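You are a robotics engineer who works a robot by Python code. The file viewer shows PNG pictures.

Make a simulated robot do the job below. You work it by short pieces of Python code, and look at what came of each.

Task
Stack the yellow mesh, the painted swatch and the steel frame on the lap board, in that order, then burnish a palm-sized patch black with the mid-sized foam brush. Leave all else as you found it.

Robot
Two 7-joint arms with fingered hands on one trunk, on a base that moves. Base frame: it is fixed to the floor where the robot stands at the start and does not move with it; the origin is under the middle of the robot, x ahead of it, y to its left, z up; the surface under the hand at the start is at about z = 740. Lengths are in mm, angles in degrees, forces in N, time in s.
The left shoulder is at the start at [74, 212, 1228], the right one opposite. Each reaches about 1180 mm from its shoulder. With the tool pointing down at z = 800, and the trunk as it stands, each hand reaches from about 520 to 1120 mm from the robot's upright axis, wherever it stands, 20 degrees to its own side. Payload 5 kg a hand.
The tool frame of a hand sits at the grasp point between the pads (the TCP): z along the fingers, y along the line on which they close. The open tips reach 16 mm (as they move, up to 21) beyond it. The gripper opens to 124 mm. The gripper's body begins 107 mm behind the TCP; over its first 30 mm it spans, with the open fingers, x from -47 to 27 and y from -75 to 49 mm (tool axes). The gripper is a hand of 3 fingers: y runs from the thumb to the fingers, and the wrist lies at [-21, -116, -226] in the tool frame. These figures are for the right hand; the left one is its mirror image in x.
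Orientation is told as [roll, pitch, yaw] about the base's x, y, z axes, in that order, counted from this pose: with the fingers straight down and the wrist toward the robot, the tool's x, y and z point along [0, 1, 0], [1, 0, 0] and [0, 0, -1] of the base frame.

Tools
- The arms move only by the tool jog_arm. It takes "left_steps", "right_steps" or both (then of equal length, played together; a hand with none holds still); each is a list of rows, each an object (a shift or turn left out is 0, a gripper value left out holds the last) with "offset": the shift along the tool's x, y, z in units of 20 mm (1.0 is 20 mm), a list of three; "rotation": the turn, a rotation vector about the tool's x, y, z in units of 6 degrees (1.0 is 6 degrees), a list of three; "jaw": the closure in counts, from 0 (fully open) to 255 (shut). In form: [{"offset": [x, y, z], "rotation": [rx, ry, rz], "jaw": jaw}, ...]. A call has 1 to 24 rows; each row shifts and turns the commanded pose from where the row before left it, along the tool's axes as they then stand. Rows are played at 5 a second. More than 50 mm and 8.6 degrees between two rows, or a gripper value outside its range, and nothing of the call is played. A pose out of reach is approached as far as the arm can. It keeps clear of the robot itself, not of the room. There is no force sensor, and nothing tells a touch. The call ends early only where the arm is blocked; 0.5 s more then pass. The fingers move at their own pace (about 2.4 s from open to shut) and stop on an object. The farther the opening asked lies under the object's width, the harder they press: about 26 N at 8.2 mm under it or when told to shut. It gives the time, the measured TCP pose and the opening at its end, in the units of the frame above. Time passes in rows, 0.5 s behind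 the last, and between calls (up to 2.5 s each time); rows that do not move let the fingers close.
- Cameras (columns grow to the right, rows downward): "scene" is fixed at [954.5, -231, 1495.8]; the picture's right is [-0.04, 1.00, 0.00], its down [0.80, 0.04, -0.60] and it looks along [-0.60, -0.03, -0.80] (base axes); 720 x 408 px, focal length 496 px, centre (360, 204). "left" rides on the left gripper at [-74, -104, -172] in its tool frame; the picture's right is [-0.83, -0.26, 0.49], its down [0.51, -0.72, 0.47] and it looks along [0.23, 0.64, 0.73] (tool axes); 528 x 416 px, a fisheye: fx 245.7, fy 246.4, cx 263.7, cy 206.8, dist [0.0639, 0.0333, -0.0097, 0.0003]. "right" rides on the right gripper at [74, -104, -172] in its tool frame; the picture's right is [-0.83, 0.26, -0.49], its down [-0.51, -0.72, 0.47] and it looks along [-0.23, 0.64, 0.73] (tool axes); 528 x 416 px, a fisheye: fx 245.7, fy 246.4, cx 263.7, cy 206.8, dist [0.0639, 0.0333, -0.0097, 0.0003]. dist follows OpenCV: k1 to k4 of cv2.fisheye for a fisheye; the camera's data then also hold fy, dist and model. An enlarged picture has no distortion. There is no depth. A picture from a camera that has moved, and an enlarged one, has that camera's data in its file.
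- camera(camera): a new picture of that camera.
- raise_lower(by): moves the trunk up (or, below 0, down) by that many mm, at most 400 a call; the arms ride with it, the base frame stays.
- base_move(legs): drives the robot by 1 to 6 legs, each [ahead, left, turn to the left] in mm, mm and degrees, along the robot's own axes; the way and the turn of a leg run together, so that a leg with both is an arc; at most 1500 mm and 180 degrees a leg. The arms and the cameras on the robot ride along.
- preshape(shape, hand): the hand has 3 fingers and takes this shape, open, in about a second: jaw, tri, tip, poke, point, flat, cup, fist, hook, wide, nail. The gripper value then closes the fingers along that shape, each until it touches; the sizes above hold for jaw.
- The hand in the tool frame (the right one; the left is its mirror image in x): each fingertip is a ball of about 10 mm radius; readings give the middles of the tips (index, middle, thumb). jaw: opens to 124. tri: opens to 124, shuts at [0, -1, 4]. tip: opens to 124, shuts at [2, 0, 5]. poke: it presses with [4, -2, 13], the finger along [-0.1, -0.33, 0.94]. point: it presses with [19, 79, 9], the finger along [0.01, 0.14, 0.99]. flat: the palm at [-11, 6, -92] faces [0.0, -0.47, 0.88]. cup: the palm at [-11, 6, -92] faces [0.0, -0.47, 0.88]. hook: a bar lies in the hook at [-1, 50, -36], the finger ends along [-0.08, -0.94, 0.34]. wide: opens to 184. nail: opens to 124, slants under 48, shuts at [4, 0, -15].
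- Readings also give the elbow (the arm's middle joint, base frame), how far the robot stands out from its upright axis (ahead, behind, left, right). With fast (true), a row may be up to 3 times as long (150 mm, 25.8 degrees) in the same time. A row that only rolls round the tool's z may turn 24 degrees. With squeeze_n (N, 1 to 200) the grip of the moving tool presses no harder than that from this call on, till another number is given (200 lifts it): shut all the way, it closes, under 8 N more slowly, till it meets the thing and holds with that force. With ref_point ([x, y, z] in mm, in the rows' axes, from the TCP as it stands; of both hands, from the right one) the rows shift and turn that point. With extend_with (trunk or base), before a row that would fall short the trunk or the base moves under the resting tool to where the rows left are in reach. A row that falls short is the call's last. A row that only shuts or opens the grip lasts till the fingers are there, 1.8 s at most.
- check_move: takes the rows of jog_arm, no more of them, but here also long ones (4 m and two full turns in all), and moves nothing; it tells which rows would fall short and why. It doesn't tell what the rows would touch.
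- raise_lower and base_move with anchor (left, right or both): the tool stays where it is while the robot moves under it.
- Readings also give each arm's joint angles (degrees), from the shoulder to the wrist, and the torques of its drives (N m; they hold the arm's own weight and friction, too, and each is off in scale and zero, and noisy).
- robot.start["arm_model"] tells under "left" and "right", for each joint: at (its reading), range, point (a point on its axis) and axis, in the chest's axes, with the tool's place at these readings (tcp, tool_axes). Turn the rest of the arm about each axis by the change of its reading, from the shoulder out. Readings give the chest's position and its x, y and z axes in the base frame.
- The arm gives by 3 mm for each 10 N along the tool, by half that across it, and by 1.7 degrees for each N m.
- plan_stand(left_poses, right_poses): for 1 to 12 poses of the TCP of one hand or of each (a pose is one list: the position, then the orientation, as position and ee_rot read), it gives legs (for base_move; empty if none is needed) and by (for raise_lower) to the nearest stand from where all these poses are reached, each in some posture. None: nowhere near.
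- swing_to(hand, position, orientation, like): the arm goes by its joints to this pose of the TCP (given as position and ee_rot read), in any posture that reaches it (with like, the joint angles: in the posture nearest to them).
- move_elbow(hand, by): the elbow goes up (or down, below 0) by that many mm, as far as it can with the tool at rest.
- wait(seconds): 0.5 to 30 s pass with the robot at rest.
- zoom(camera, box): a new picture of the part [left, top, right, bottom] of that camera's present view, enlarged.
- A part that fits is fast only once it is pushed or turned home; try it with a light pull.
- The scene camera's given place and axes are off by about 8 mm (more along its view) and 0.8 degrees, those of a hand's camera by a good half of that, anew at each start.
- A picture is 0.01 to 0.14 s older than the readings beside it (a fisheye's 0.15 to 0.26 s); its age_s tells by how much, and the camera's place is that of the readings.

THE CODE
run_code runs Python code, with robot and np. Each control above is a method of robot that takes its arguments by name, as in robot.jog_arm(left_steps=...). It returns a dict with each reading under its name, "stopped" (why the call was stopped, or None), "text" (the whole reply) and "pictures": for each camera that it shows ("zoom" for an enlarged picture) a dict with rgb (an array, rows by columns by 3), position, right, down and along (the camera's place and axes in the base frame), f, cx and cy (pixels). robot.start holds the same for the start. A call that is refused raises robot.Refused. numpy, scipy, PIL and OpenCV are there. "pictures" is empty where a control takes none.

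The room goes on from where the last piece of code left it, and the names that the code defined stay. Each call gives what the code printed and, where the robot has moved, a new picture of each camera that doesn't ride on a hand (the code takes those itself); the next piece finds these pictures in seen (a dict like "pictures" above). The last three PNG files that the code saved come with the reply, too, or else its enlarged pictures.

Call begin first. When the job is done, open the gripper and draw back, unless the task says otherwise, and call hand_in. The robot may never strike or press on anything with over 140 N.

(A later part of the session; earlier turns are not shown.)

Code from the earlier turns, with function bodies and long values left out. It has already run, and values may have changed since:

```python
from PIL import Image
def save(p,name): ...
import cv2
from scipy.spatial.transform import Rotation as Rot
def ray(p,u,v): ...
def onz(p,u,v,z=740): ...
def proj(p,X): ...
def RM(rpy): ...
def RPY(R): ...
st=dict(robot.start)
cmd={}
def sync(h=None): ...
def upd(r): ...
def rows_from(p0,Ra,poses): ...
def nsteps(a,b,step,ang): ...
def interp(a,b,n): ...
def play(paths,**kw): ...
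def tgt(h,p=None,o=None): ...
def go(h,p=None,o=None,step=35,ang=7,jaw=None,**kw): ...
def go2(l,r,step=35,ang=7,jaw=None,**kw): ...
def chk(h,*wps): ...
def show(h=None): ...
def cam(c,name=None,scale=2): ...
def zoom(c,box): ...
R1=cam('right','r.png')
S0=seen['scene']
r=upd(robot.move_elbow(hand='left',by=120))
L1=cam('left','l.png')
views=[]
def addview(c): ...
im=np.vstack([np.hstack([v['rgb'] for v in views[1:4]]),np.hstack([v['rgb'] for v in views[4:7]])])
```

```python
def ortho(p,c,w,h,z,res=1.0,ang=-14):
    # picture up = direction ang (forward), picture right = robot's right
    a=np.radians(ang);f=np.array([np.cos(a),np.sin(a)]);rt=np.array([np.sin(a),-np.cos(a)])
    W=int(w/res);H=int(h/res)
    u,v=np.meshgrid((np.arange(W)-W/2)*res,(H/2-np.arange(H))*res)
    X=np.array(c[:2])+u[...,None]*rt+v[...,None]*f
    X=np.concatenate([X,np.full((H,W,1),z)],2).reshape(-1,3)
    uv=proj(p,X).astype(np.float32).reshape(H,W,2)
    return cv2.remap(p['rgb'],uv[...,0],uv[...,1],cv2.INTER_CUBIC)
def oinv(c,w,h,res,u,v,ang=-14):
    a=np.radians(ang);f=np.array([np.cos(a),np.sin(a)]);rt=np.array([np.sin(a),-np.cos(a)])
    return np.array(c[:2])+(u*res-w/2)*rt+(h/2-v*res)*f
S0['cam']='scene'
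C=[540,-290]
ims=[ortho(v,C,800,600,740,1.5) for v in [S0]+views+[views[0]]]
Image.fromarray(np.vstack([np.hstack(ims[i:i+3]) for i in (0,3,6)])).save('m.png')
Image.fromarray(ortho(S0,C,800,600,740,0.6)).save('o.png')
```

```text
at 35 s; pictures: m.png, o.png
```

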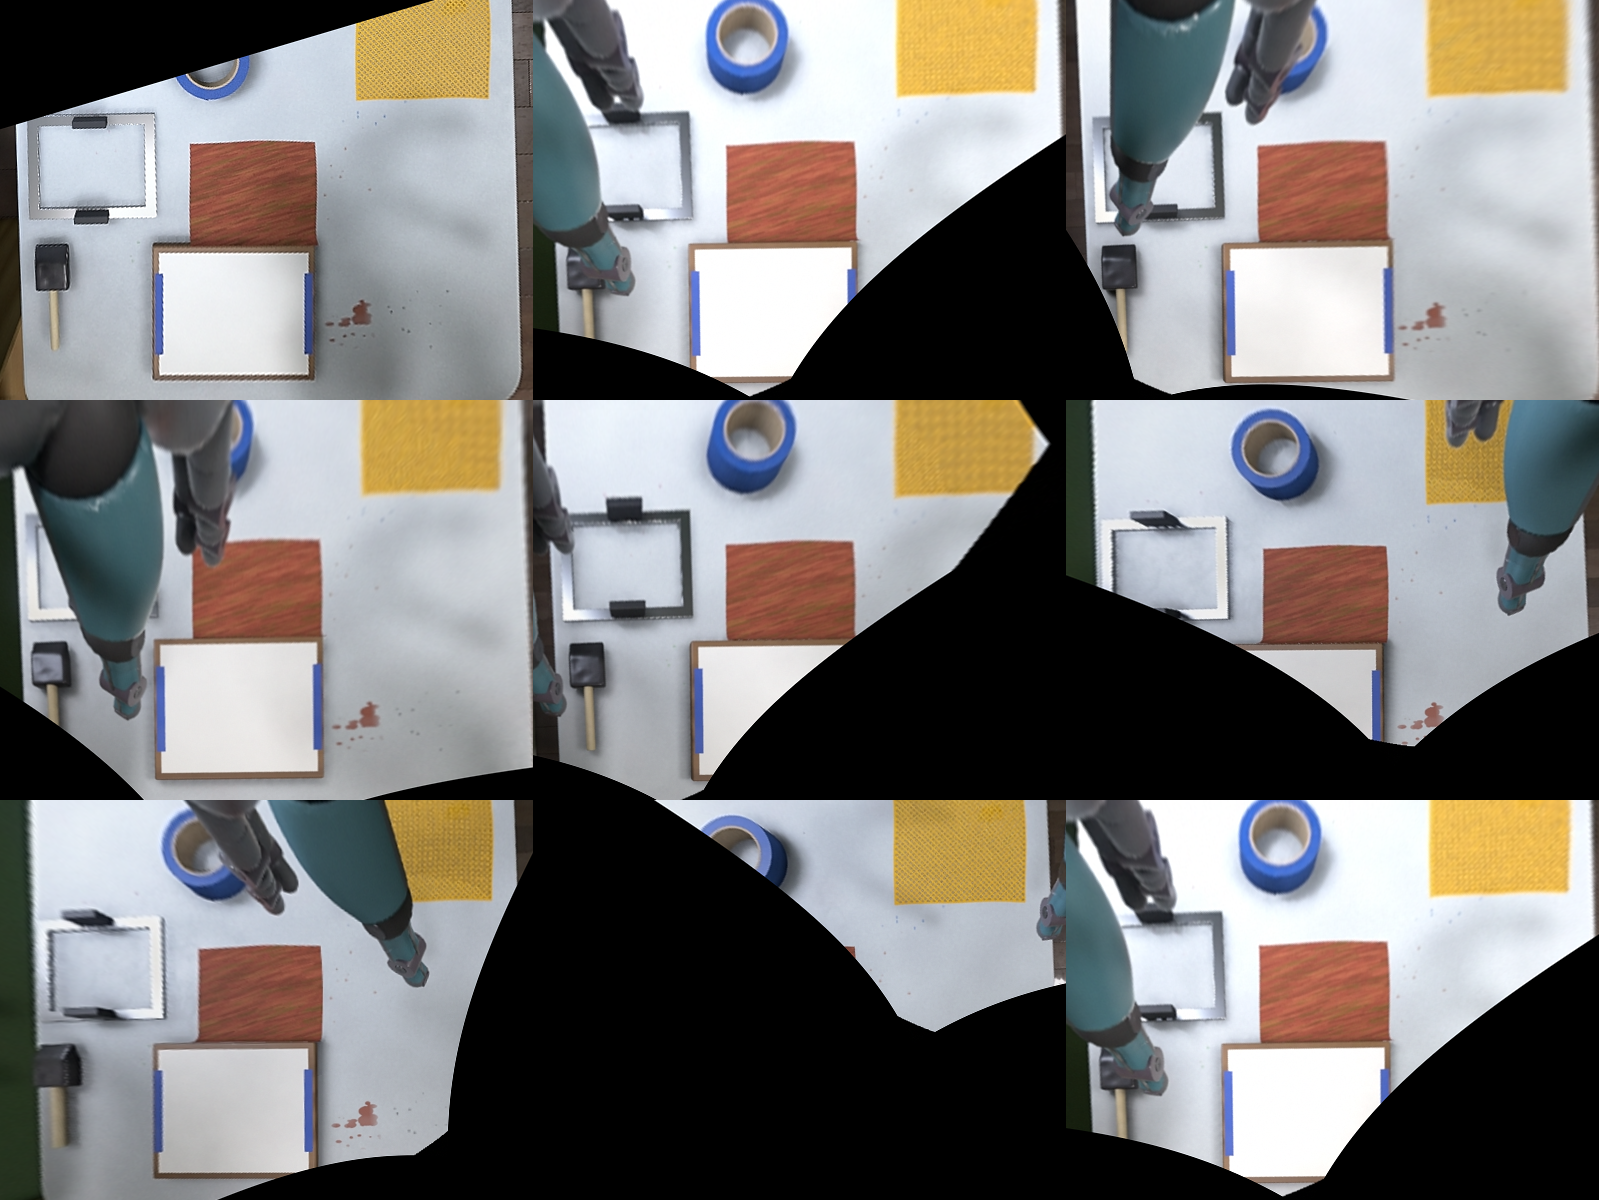

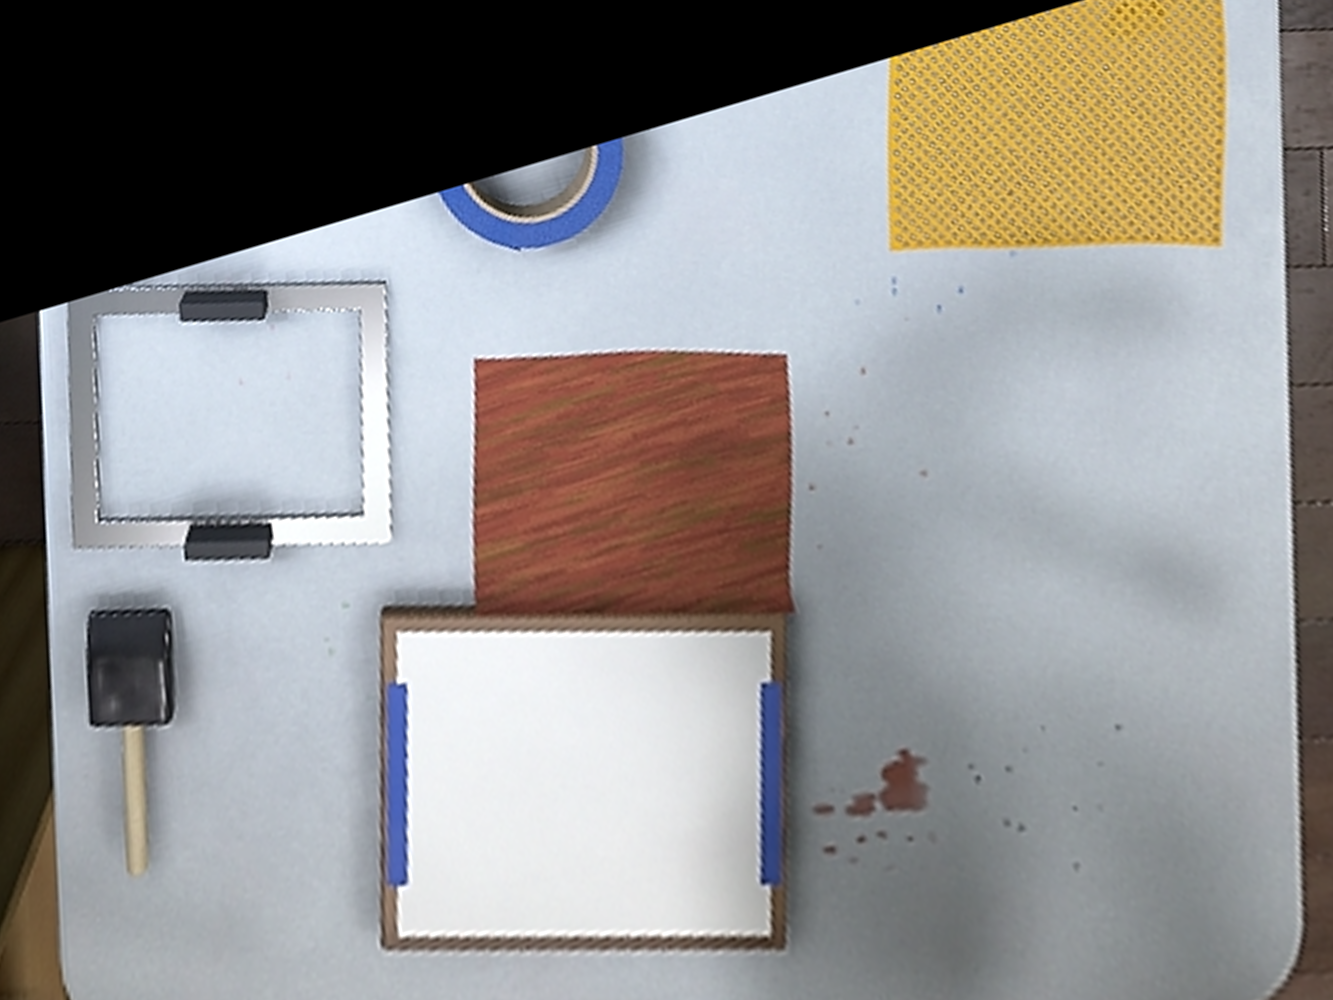

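```python
from scipy.optimize import least_squares
F={'swFL':(475,358,741),'swFR':(788,354,741),'meNL':(890,250,741),'meNR':(1222,245,741),'stain':(900,785,740),'stain2':(850,805,740),
   'paFL':(397,631,750),'paFR':(771,631,750),'paNL':(398,935,750),'paNR':(771,935,750),'tLF':(406,684,750),'tLN':(406,884,750),'tRF':(762,683,750),'tRN':(762,884,750),'swtex':(630,480,741),'swtex2':(540,540,741),'swtex3':(720,420,741)}
P0={}
for k,(u,v,z) in F.items():
    xy=oinv(C,800,600,0.6,u,v);uv=proj(S0,[*xy,740])[0];P0[k]=onz(S0,*uv,z)
def match(pa,Xa,pb,Xb,tw=36,sw=70,res=0.5):
    T=cv2.GaussianBlur(ortho(pa,Xa,tw,tw,Xa[2],res),(0,0),2).astype(np.float32)
    I=cv2.GaussianBlur(ortho(pb,Xb,sw,sw,Xb[2],res),(0,0),2).astype(np.float32)
    m=cv2.matchTemplate(I,T,cv2.TM_CCOEFF_NORMED);_,s,_,(x,y)=cv2.minMaxLoc(m)
    if not(0<x<m.shape[1]-1 and 0<y<m.shape[0]-1): return 0,None
    dx=0.5*(m[y,x-1]-m[y,x+1])/(m[y,x-1]-2*m[y,x]+m[y,x+1]-1e-9);dy=0.5*(m[y-1,x]-m[y+1,x])/(m[y-1,x]-2*m[y,x]+m[y+1,x]-1e-9)
    xy=oinv(Xb,sw,sw,res,x+dx+tw/res/2,y+dy+tw/res/2)
    return s,proj(pb,[*xy,Xb[2]])[0]
allv=[S0]+views
obs=[]
for k,X in P0.items():
    obs.append((0,k,proj(S0,X)[0]));line=k+':'
    for i,v in enumerate(allv[1:],1):
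        uv=proj(v,X)[0]
        if not(15<uv[0]<513 and 15<uv[1]<401): line+='  -  ';continue
        s,uv=match(S0,X,v,X)
        line+=' %.2f'%s
        if s>(0.8 if 'tex' in k else 0.88): obs.append((i,k,uv))
    print(line)
def corr(p,d):
    q=dict(p);M=np.stack([p['right'],p['down'],p['along']],1)
    U,_,Vt=np.linalg.svd(M);M=U@Vt
    M2=M@Rot.from_rotvec(d[3:],degrees=True).as_matrix()
    q['position']=np.array(p['position'])+M@d[:3];q['right'],q['down'],q['along']=M2.T
    return q
keys=list(P0);ci={'scene':0,'left':1,'right':2}
def unpack(x): return x[:18].reshape(3,6),{k:x[18+3*i:21+3*i] for i,k in enumerate(keys)}
def resid(x):
    D,P=unpack(x);cv=[corr(v,D[ci[v['cam']]]) for v in allv]
    r=[(proj(cv[i],P[k])[0]-uv)/0.6 for i,k,uv in obs]
    r.append(D[0]/np.array([6,6,10,.6,.6,.6]));r.append(D[1]/np.array([3,3,5,.35,.35,.35]));r.append(D[2]/np.array([3,3,5,.35,.35,.35]))
    r.append(np.concatenate([(P[k]-P0[k])/50 for k in keys]))
    return np.concatenate(r)
x0=np.concatenate([np.zeros(18)]+[P0[k] for k in keys])
sol=least_squares(resid,x0,loss='soft_l1')
D,P=unpack(sol.x)
np.set_printoptions(precision=2);print(D);np.set_printoptions(precision=1)
for k in keys: print(k,P[k],P0[k])
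rr=resid(sol.x)[:2*len(obs)].reshape(-1,2)*0.6
print('rms',np.sqrt((rr**2).mean()),np.abs(rr).max())
```

```text
swFL: 0.99 0.99 0.00 0.99 1.00 0.99  -  
swFR: 0.99 0.98 0.98 0.99 1.00 0.99  -  
meNL: 0.98 0.96 0.96 0.97 0.99 0.00 0.98
meNR: 0.00 0.94 0.95  -   0.00 0.99 0.99
stain:  -   0.98 0.99  -   0.56 0.99  -  
stain2:  -   0.97 0.98  -   0.98 0.99  -  
paFL: 0.83 0.76 0.81 0.74  -   0.81  -  
paFR: 0.92 0.83 0.90  -   0.97 0.95  -  
paNL:  -   0.68 0.93 0.81  -   0.93  -  
paNR:  -   0.91 0.89  -    -    -    -  
tLF: 0.98 0.96 0.99 0.96  -   0.94  -  
tLN: 0.99 0.96 0.99 0.96  -   0.94  -  
tRF: 0.98 0.92 0.97  -   0.98 0.98  -  
tRN:  -   0.96 0.98  -    -   0.97  -  
swtex: 0.88 0.86 0.81 0.88 0.78 0.75  -  
swtex2: 0.96 0.93 0.92 0.95 0.95 0.94  -  
swtex3: 0.95 0.94 0.93 0.95 0.91 0.94  -  
[[ 1.63  4.06  1.41  0.42 -0.33  0.19]
 [-0.75  1.91  8.41  0.14  0.57  0.26]
 [ 0.14 -3.35 -2.24 -0.09  0.09  0.11]]
swFL [ 646.6 -202.4  735.8] [ 650.9 -199.   741. ]
swFR [ 603.5 -386.2  737.7] [ 607.8 -381.6  741. ]
meNL [ 649.6 -460.   739.6] [ 653.5 -456.   741. ]
meNR [ 604.5 -653.9  741. ] [ 608.3 -649.7  741. ]
stain [ 334.8 -389.4  739. ] [ 340.2 -384.4  740. ]
stain2 [ 330.  -357.5  738.8] [ 335.8 -352.4  740. ]
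paFL [ 506.9 -119.5  750.6] [ 508.8 -115.5  750. ]
paFR [ 452.6 -334.7  750.5] [ 455.3 -330.4  750. ]
paNL [330.2 -76.8 748.8] [334.1 -72.5 750. ]
paNR [ 276.5 -291.3  751. ] [ 280.6 -286.8  750. ]
tLF [ 474.3 -116.2  748. ] [ 477.1 -113.1  750. ]
tLN [358.4 -87.4 747.9] [362.2 -84.4 750. ]
tRF [ 424.2 -322.   751.2] [ 426.7 -317.7  750. ]
tRN [ 308.2 -293.2  751.6] [ 311.2 -288.9  750. ]
swtex [ 553.  -275.2  736.4] [ 557.5 -271.5  741. ]
swtex2 [ 530.8 -214.   736.2] [ 535.6 -210.4  741. ]
swtex3 [ 574.6 -336.3  737.3] [ 579.3 -332.5  741. ]
rms 0.47205933977093056 1.8405809822327797
at 35 s; pictures: none, as the robot has not moved
```

```python
def fix(p,c): return corr(p,D[ci[c]])
def camc(c,name=None,scale=2): return fix(cam(c,name,scale),c)
BC=np.array([391.5,-205.6]);A=np.radians(-14)
fw=np.array([np.cos(A),np.sin(A),0]);rt=np.array([np.sin(A),-np.cos(A),0]);up=np.array([0,0,1.])
def W(u,v,z): return np.array([*BC,0])+u*rt+v*fw+z*up
def UV(p): 
    d=np.array(p,float)-np.array([*BC,0]);return np.array([d@rt,d@fw,d[2]])
for k in keys: print(k,UV(P[k]))
def jaw(h,j,n=1,**kw):
    hs=[h] if isinstance(h,str) else h
    return play({x:[(cmd[x][0],cmd[x][1],j)]*n for x in hs},**kw)
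upd(robot.move_elbow(hand='right',by=-250));show('right')
tab={}
for sh in ['jaw','tri','tip']:
    upd(robot.preshape(shape=sh,hand='right'));tab[sh]=[]
    for j in [0,100,140,170,200,230,255]:
        jaw('right',j);print(sh,j,st['right_width'],st['right_fingertips']);tab[sh].append((j,st['right_width'],st['right_fingertips']))
    p=cam('right');Image.fromarray(cv2.resize(p['rgb'][100:416,150:528],None,fx=2,fy=2,interpolation=cv2.INTER_CUBIC)).save(sh+'.png')
```

```text
swFL [-64.9 246.8 735.8]
swFR [123.9 249.4 737.7]
meNL [184.4 312.  739.6]
meNR [383.5 315.2 741. ]
stain [192.1 -10.6 739. ]
stain2 [162.2 -22.9 738.8]
paFL [-111.5   91.2  750.6]
paFR [110.5  90.5 750.5]
paNL [-110.2  -90.6  748.8]
paNR [111.  -90.8 751. ]
tLF [-106.8   58.7  748. ]
tLN [-106.7  -60.7  747.9]
tRF [105.   59.9 751.2]
tRN [105.1 -59.6 751.6]
swtex [ 28.5 173.6 736.4]
swtex2 [-25.5 137.2 736.2]
swtex3 [ 82.5 209.3 737.3]
right pos [619.8, -638.5, 860.3] rot [0.0, 0.1, -14.0] cmd [ 620. -640.  860.] [  0.   0. -14.] w 123.8 
   q [-66.7, 126.2, 78.9, 96.2, 49.4, -59.3, 71.9] elb [167.3, -901.0, 1200.9] tips [[8.9, 71.3, 3.7], [-16.6, 72.4, 5.0], [0.0, -72.3, 1.9]]
jaw 0 123.8 [[8.9, 71.3, 3.7], [-16.6, 72.4, 5.0], [0.0, -72.3, 1.9]]
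jaw 100 75.0 [[8.1, 46.8, 5.1], [-15.0, 46.8, 4.3], [-0.2, -48.5, 4.5]]
jaw 140 53.7 [[8.6, 34.6, 4.5], [-15.4, 35.9, 4.4], [0.5, -37.4, 3.0]]
jaw 170 38.7 [[7.6, 27.8, 5.3], [-15.4, 30.2, 4.9], [-0.1, -28.1, 3.4]]
jaw 200 26.3 [[7.5, 23.1, 5.1], [-15.6, 22.6, 5.1], [-0.3, -23.6, 3.7]]
jaw 230 12.8 [[9.0, 15.4, 4.6], [-15.5, 15.6, 5.2], [0.1, -16.6, 4.1]]
jaw 255 0.4 [[7.9, 6.5, 4.9], [-15.1, 4.2, 4.3], [-0.3, -7.1, 3.0]]
tri 0 117.3 [[11.9, 66.4, 6.1], [-11.5, 71.4, 4.9], [0.7, -72.3, 2.6]]
tri 100 74.6 [[12.1, 48.2, 4.7], [-13.1, 47.1, 4.6], [-0.5, -47.5, 3.2]]
tri 140 53.3 [[11.6, 36.9, 5.5], [-12.5, 37.1, 4.4], [-0.3, -36.8, 4.6]]
tri 170 40.8 [[12.2, 30.2, 5.1], [-13.5, 30.1, 4.4], [0.3, -30.4, 4.2]]
tri 200 25.0 [[12.6, 22.1, 4.8], [-13.2, 21.4, 4.8], [0.6, -22.2, 2.9]]
tri 230 13.1 [[11.5, 14.4, 5.0], [-11.3, 14.5, 4.2], [0.5, -15.7, 2.8]]
tri 255 0.0 [[12.1, 5.8, 4.1], [-11.6, 3.7, 3.5], [1.0, -4.8, 1.8]]
tip 0 112.9 [[0.7, 67.2, 3.9], [-12.1, -4.2, -56.4], [-0.2, -71.9, 2.5]]
tip 100 75.3 [[0.0, 48.1, 4.3], [-12.1, -4.2, -56.4], [-0.4, -48.9, 3.2]]
tip 140 56.2 [[0.1, 36.7, 4.7], [-12.6, -4.1, -57.1], [-0.3, -39.2, 2.6]]
tip 170 44.4 [[0.6, 29.8, 5.1], [-12.6, -4.1, -57.1], [0.2, -32.3, 3.0]]
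tip 200 24.1 [[1.6, 23.4, 4.5], [-12.6, -4.1, -57.1], [0.1, -24.1, 3.8]]
tip 230 12.6 [[2.1, 16.1, 5.2], [-12.2, -3.9, -55.7], [0.0, -16.6, 4.4]]
tip 255 0.0 [[5.4, 6.2, 4.6], [-13.1, -5.3, -60.7], [-0.5, -7.5, 2.4]]
at 62 s; pictures: scene, jaw.png, tri.png, tip.png
```

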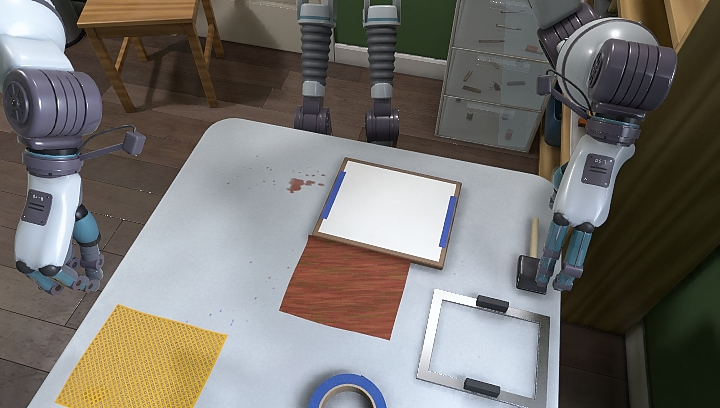

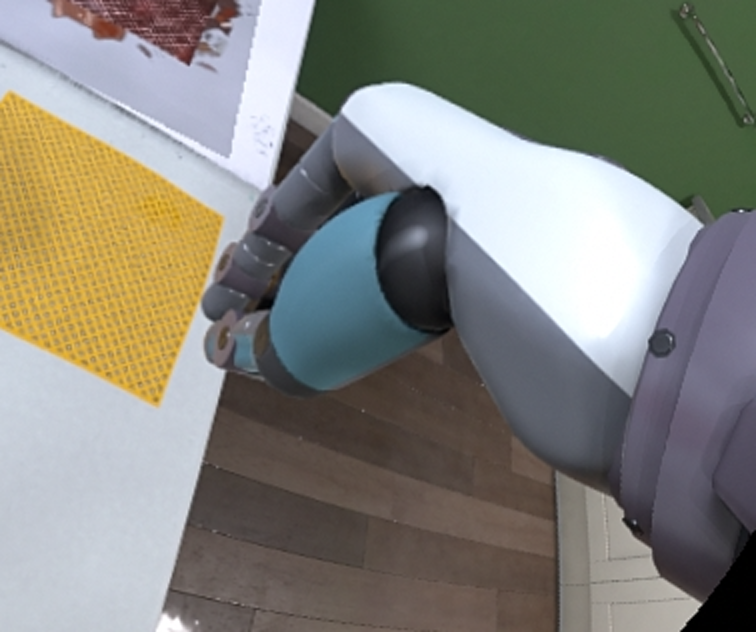

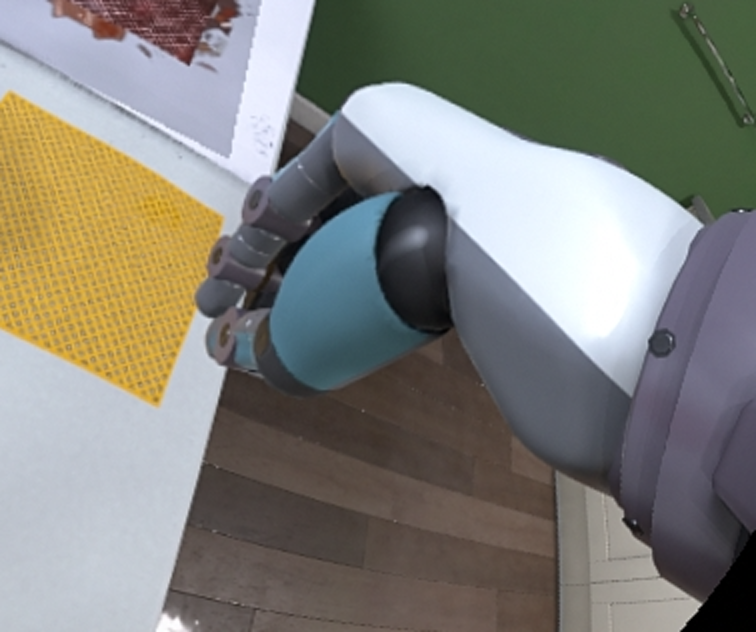

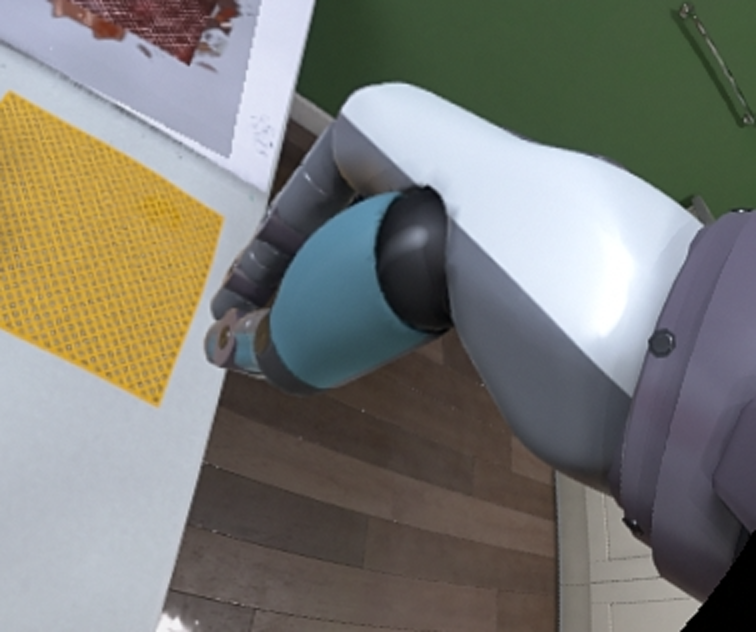

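```python
upd(robot.preshape(shape='jaw',hand='right'))
go('right',[560,-640,960],[0,0,0])
try:
    r=upd(robot.swing_to(hand='right',position=[560,-620,960],orientation=[0,0,0],like=[45,45,0,105,45,-80,10]));sync('right')
except robot.Refused as e: print(e)
show('right')
go('right',W(370,330,860),[0,0,10]);show('right')
p=addview('right');pc=fix(p,'right')
Image.fromarray(ortho(pc,W(284,395,0),300,260,740,0.3)).save('o.png')
z=zoom('right',[30,120,290,380])
Image.fromarray(z['rgb']).resize((1056,1056),Image.LANCZOS).save('z.png')
```

```text
right pos [559.6, -620.2, 959.2] rot [0.3, 0.3, 0.0] cmd [ 559.6 -620.2  959.2] [0.3 0.3 0. ] w 116.9 
   q [72.1, 48.2, -33.0, 108.3, 43.8, -85.7, 35.9] elb [113.5, -877.8, 1012.1] tips [[9.6, 71.0, 4.9], [-16.3, 70.5, 4.2], [0.2, -73.5, 1.2]]
right pos [623.6, -645.5, 860.7] rot [-0.3, -0.4, 9.9] cmd [ 622.2 -644.4  860. ] [ 0.  0. 10.] w 116.9 
   q [69.9, 45.1, -35.2, 93.1, 46.1, -70.0, 18.2] elb [117.9, -861.7, 983.9] tips [[9.6, 71.0, 4.9], [-16.3, 70.5, 4.2], [0.2, -73.5, 1.2]]
at 76 s; pictures: scene, o.png, z.png
```

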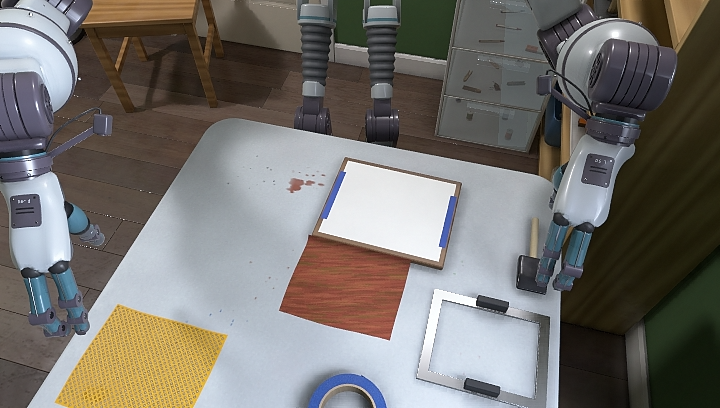

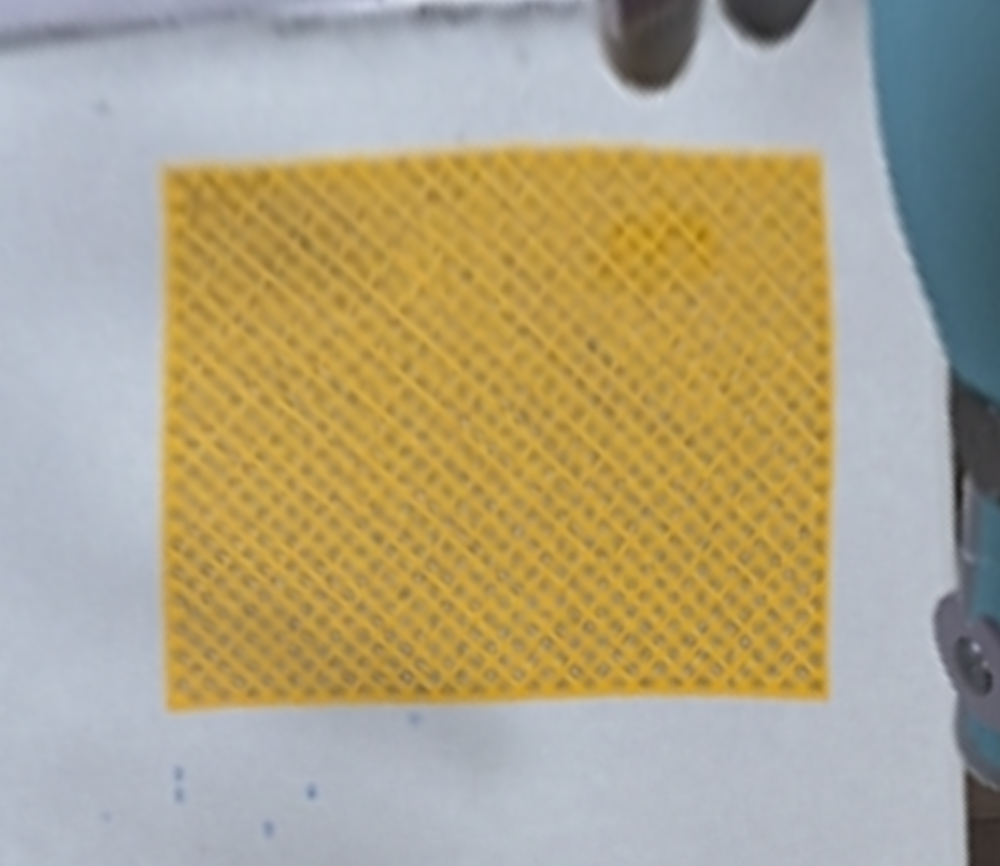

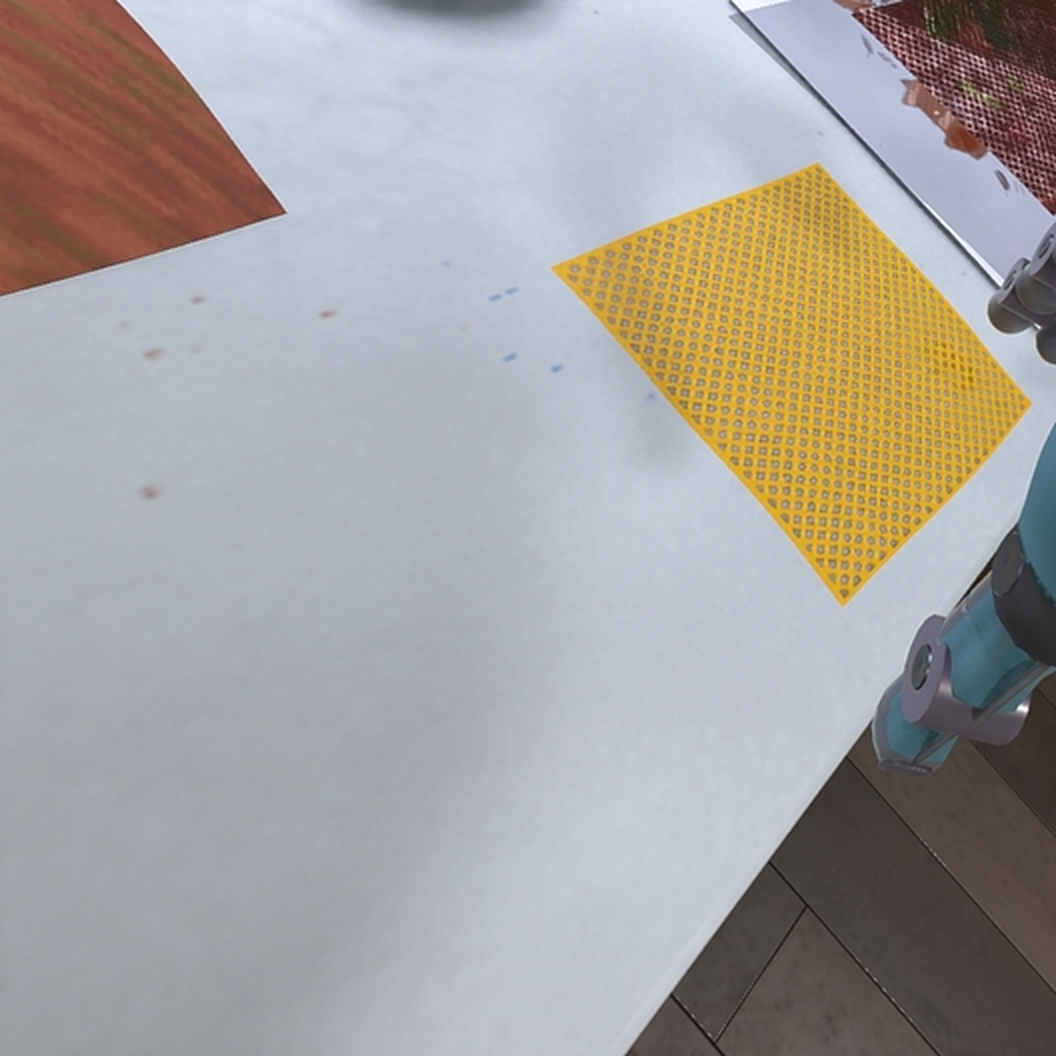

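```python
print(chk('right',(W(400,540,980),[0,0,-35])))
go('right',W(400,540,980),[0,0,-35]);show('right')
upd(robot.wait(seconds=0.5))
pc=camc('right','r.png')
c=proj(pc,W(250,950,745))[0];print(c)
z=fix(zoom('right',[c[0]-70,max(0,c[1]-70),c[0]+70,max(0,c[1]-70)+140]),'right')
Image.fromarray(z['rgb']).resize((1056,1056),Image.LANCZOS).save('z.png')
Image.fromarray(ortho(z,W(250,950,0),500,500,745,0.5)).save('o.png')
```

```text
every row is in reach
right fingertips at the last pose, as now bent (base frame): [[882.0, -757.0, 979.0], [868.0, -778.0, 978.0], [759.0, -682.0, 980.0]]
right pos [820.1, -725.3, 983.6] rot [-0.1, -0.3, -35.0] cmd [ 818.7 -724.4  980. ] [  0.   0. -35.] w 116.9 
   q [98.2, 25.6, -39.0, 49.6, 21.8, -79.4, 43.0] elb [286.1, -719.6, 1104.5] tips [[9.6, 71.0, 4.9], [-16.3, 70.5, 4.2], [0.2, -73.5, 1.2]]
[150.6 113.7]
at 81 s; pictures: scene, r.png, z.png, o.png
```

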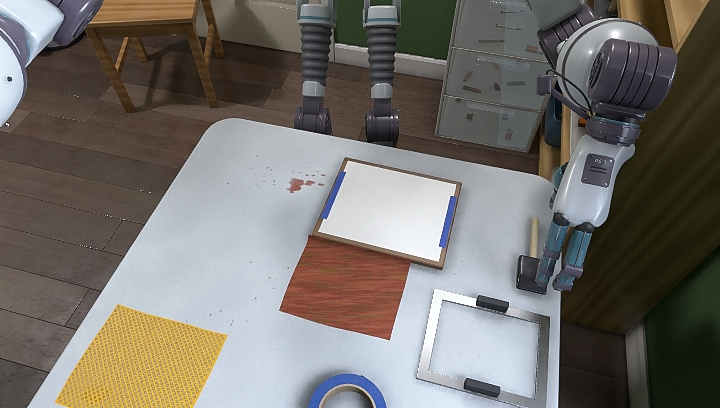

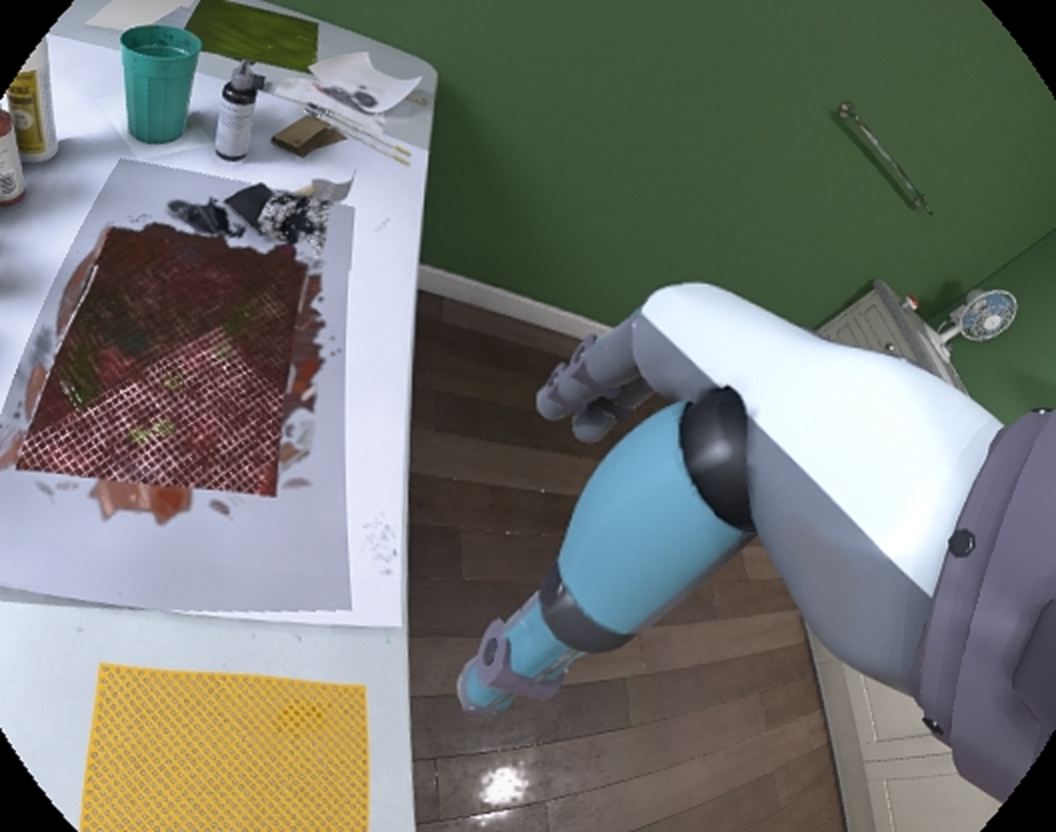

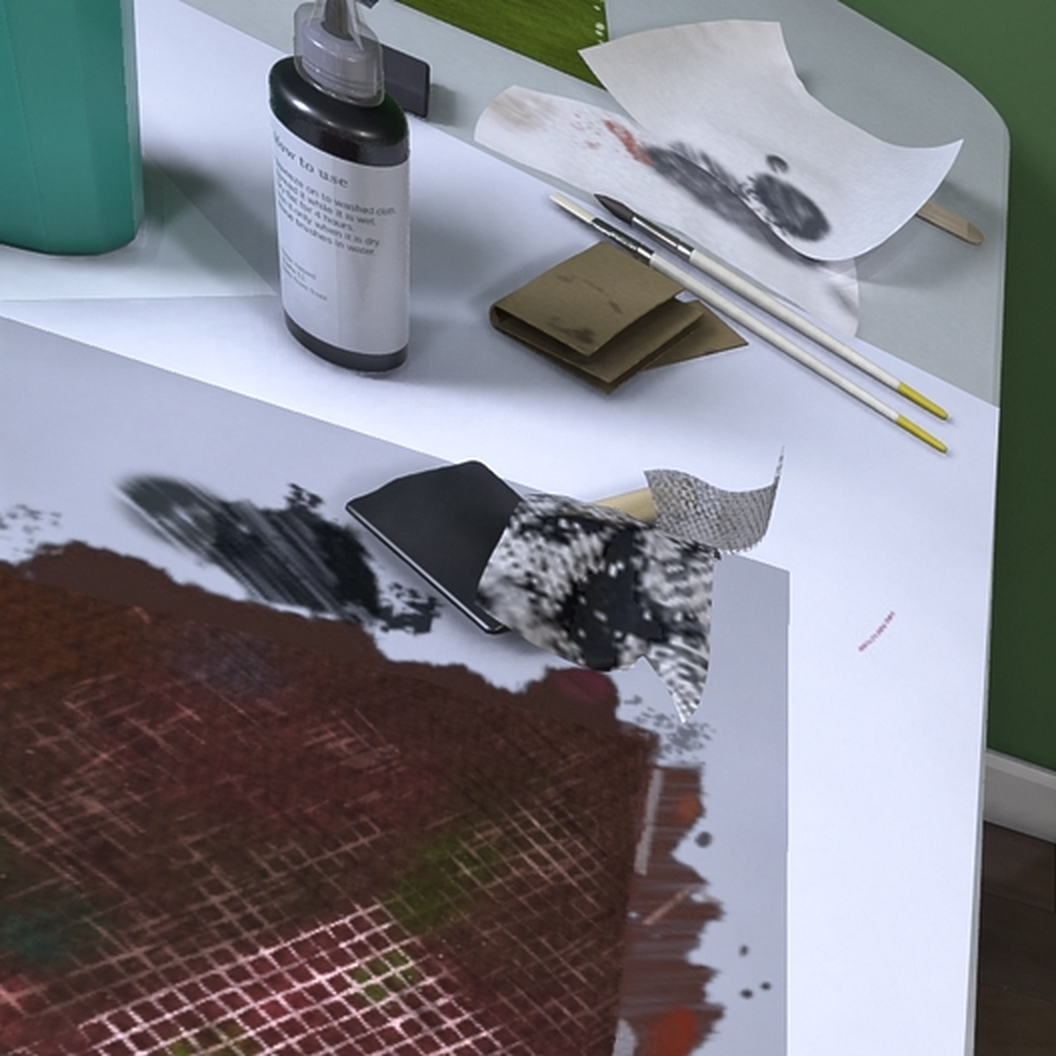

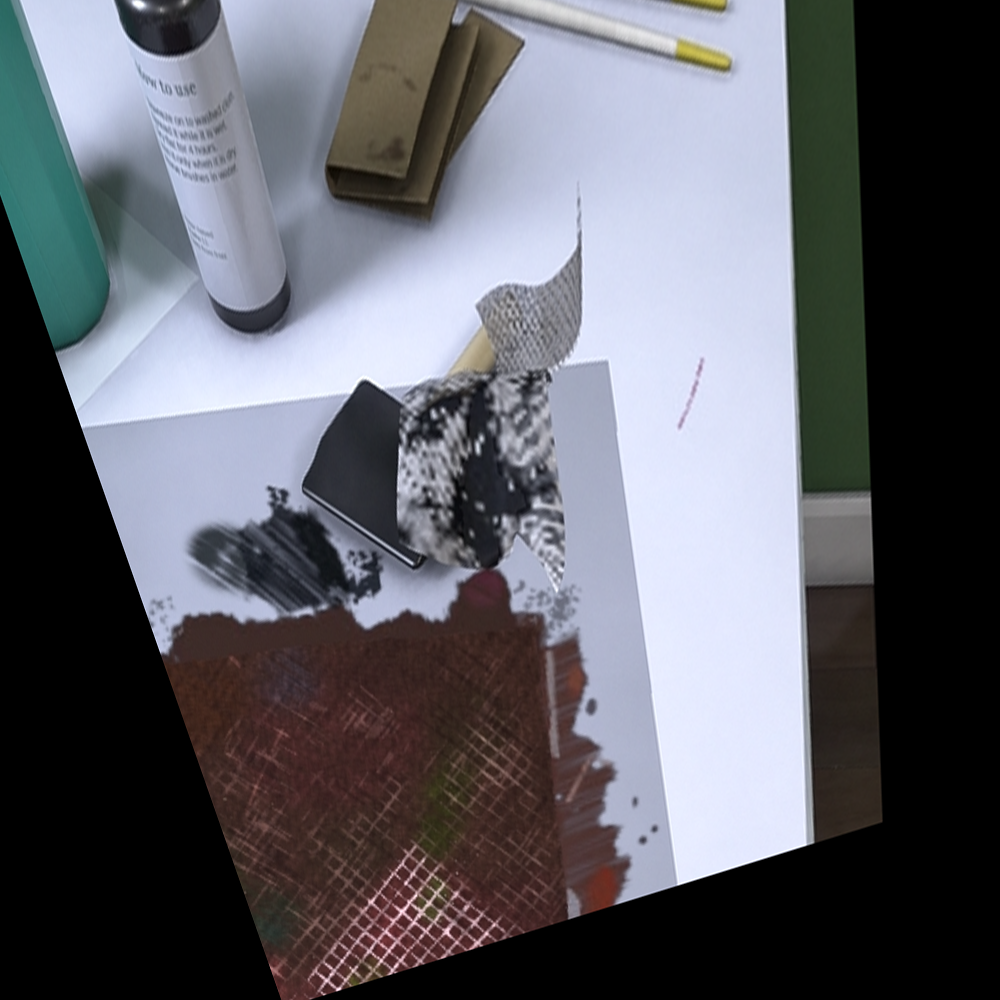

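```python
AM=robot.start['arm_model']
def fk(h,q):
    m=AM[h];Rr=np.eye(3);t=np.zeros(3);axes=[];pts=[]
    for i in range(7):
        a=Rr@np.array(m['axis'][i]);p=Rr@np.array(m['point'][i])+t
        a=a/np.linalg.norm(a);axes.append(a);pts.append(p)
        Q=Rot.from_rotvec(a*np.radians(q[i]-m['at'][i])).as_matrix()
        Rr=Q@Rr;t=Q@(t-p)+p
    return Rr@np.array(m['tcp'])+t,Rr@np.array(m['tool_axes']).T,np.array(axes),np.array(pts)
def jac(h):
    Cx=np.array(st['chest axes']).T;p,_,ax,pts=fk(h,st[h+'_joint angles'])
    J=np.cross(ax,(p-pts)/1000)@Cx.T
    return J,ax@Cx.T
def force(h,t0):
    J,_=jac(h);dt=np.array(st[h+'_joint torques'])-t0
    return -np.linalg.lstsq(J,dt,rcond=None)[0]
go('right',W(330,240,800),[0,0,1],jaw=170)
go('right',W(330,240,762),step=10)
t0=np.array(st['right_joint torques'])
for z in np.arange(760,749,-1.):
    go('right',W(330,240,z))
    print(z,UV(st['right_position']),st['right_ee_rot'],st['right_width'],st['right_fingertips'],np.array(st['right_joint torques'])-t0,force('right',t0))
    if st['right_position'][2]-z>3.5: break
go('right',W(330,240,790),step=10)
```

```text
760.0 [328.3 241.5 759.2] [0.0, -0.2, 0.9] 42.3 [[7.8, 30.2, 5.0], [-15.3, 30.9, 5.5], [0.1, -32.9, 2.6]] [ 0.8 -1.2  0.   0.4  0.   0.1  0.1] [-1.4 -1.5  0. ]
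759.0 [330.  242.7 758.7] [0.0, -0.2, 0.9] 42.3 [[7.8, 30.2, 5.0], [-15.3, 30.9, 5.5], [0.1, -32.9, 2.6]] [ 0.7 -0.8  0.5  0.6  0.   0.   0. ] [-0.4 -0.9 -0.9]
758.0 [330.6 241.9 757.4] [0.0, -0.2, 0.9] 42.3 [[7.8, 30.2, 5.0], [-15.3, 30.9, 5.5], [0.1, -32.9, 2.6]] [ 0.7 -1.3  0.4  0.4  0.   0.   0. ] [-1.3 -1.4 -0.1]
757.0 [328.9 242.6 757.1] [0.0, -0.2, 0.9] 42.3 [[7.8, 30.2, 5.0], [-15.3, 30.9, 5.5], [0.1, -32.9, 2.6]] [ 1.  -1.   0.8  0.4  0.2 -0.1 -0.1] [-1.1 -1.  -0.8]
756.0 [328.8 242.6 757. ] [0.0, -0.3, 0.9] 42.3 [[7.8, 30.2, 5.0], [-15.3, 30.9, 5.5], [0.1, -32.9, 2.6]] [-0.7 -1.6 -0.2 -0.4  0.1 -0.1 -0. ] [-2.  -1.5  2.1]
755.0 [328.8 242.5 757. ] [0.0, -0.2, 0.9] 42.4 [[7.8, 30.2, 5.0], [-15.3, 30.9, 5.5], [0.1, -32.9, 2.6]] [-2.3 -1.4 -1.4 -1.3  0.2 -0.3 -0.2] [-1.8 -1.2  4.4]
754.0 [328.8 242.5 757.5] [0.0, -0.1, 1.0] 40.2 [[7.8, 30.2, 5.0], [-15.3, 30.9, 5.5], [-0.1, -30.3, 4.0]] [-2.9 -1.2 -2.6 -1.8  0.4 -0.6 -0.1] [-1.6 -1.1  5.7]
753.0 [328.6 242.8 756.9] [0.0, 0.0, 1.1] 42.8 [[7.8, 30.2, 5.0], [-15.3, 30.9, 5.5], [-0.3, -31.6, 4.1]] [-3.5 -0.9 -2.6 -1.1  0.4 -0.6 -0.1] [ 0.8 -0.9  4.6]
at 93 s; pictures: scene
```

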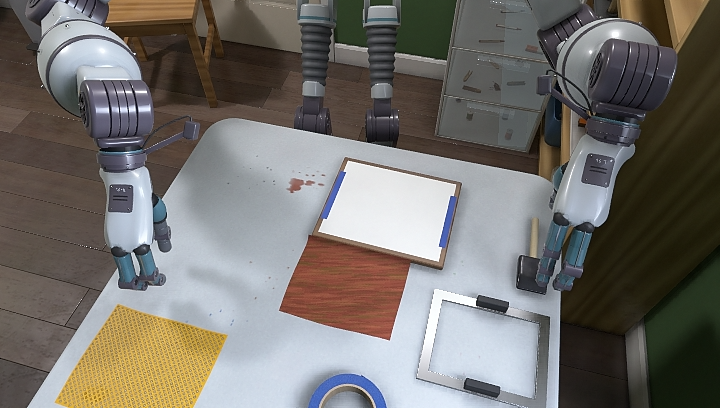

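```python
YL,YR=-29,1
go('right',W(360,352,800),[0,0,YR])
go('left',W(0,200,900),[0,0,YL],jaw=170);show('left')
print(chk('left',(W(208,352,800),[0,0,YL]),(W(208,352,755),[0,0,YL])))
r=robot.check_move(left_steps=rows_from(*cmd['left'],[tgt('left',W(208,352,800)),tgt('left',W(208,352,900)),tgt('left',W(-76,60,900)),tgt('left',W(-76,-45,767))]),
  right_steps=rows_from(*cmd['right'],[tgt('right',W(360,352,800)),tgt('right',W(360,352,900)),tgt('right',W(76,60,900)),tgt('right',W(76,-45,767))]))
print(r['text'])
```

```text
left pos [586.4, -255.9, 902.5] rot [0.2, 0.3, -29.2] cmd [ 585.6 -254.   900. ] [  0.   0. -29.] w 40.7 
   q [67.6, 16.7, -25.9, 99.2, 33.0, -89.3, 4.1] elb [175.3, 12.1, 893.2] tips [[-7.7, 30.7, 4.9], [15.9, 30.7, 4.6], [0.5, -31.2, 2.7]]
every row is in reach
left fingertips at the last pose, as now bent (base frame): [[706.0, -515.0, 752.0], [718.0, -495.0, 752.0], [656.0, -478.0, 754.0]]
every row is in reach
left fingertips at the last pose, as now bent (base frame): [[390.0, -143.0, 764.0], [402.0, -122.0, 764.0], [340.0, -106.0, 766.0]]
right fingertips at the last pose, as now bent (base frame): [[361.0, -260.0, 759.0], [363.0, -284.0, 760.0], [300.0, -269.0, 760.0]]
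at 96 s; pictures: scene
```

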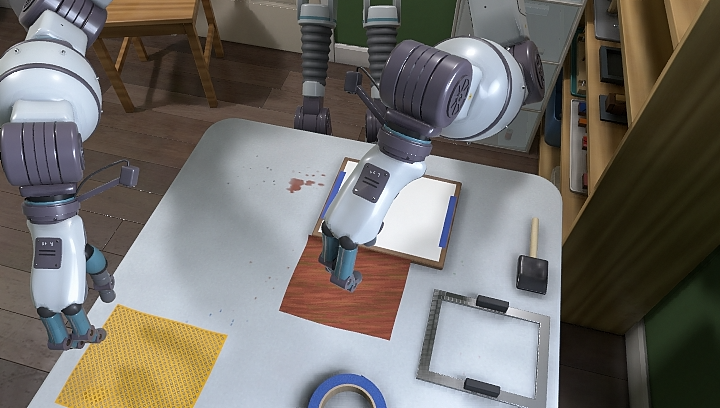

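```python
go('left',W(150,352,830),[0,0,YL])
go('left',W(208,352,800),[0,0,YL],step=15)
go2((W(208,352,772),),(W(360,352,772),),step=10)
show();print(UV(st['left_position']),UV(st['right_position']))
a=camc('left','l.png');b=camc('right','r.png')
zoom('scene',[0,150,360,408]);
```

```text
left pos [683.5, -492.7, 775.0] rot [0.2, 0.2, -29.2] cmd [ 682.7 -492.6  772. ] [  0.   0. -29.] w 40.8 
   q [79.5, -1.5, -46.3, 60.7, 26.7, -64.1, 12.4] elb [245.0, -148.1, 949.3] tips [[-7.7, 30.7, 4.9], [15.9, 30.7, 4.6], [0.5, -31.2, 2.7]]
right pos [648.8, -640.6, 772.2] rot [-0.3, -0.5, 1.0] cmd [ 646.  -640.1  772. ] [0. 0. 1.] w 40.1 
   q [68.1, 40.9, -39.5, 85.9, 36.6, -64.3, 27.8] elb [124.8, -832.3, 958.3] tips [[7.8, 30.2, 5.0], [-15.8, 30.9, 5.7], [0.0, -30.4, 3.5]]
[207.9 352.8 775. ] [359.8 354.9 772.2]
at 102 s; pictures: scene, l.png, r.png
```

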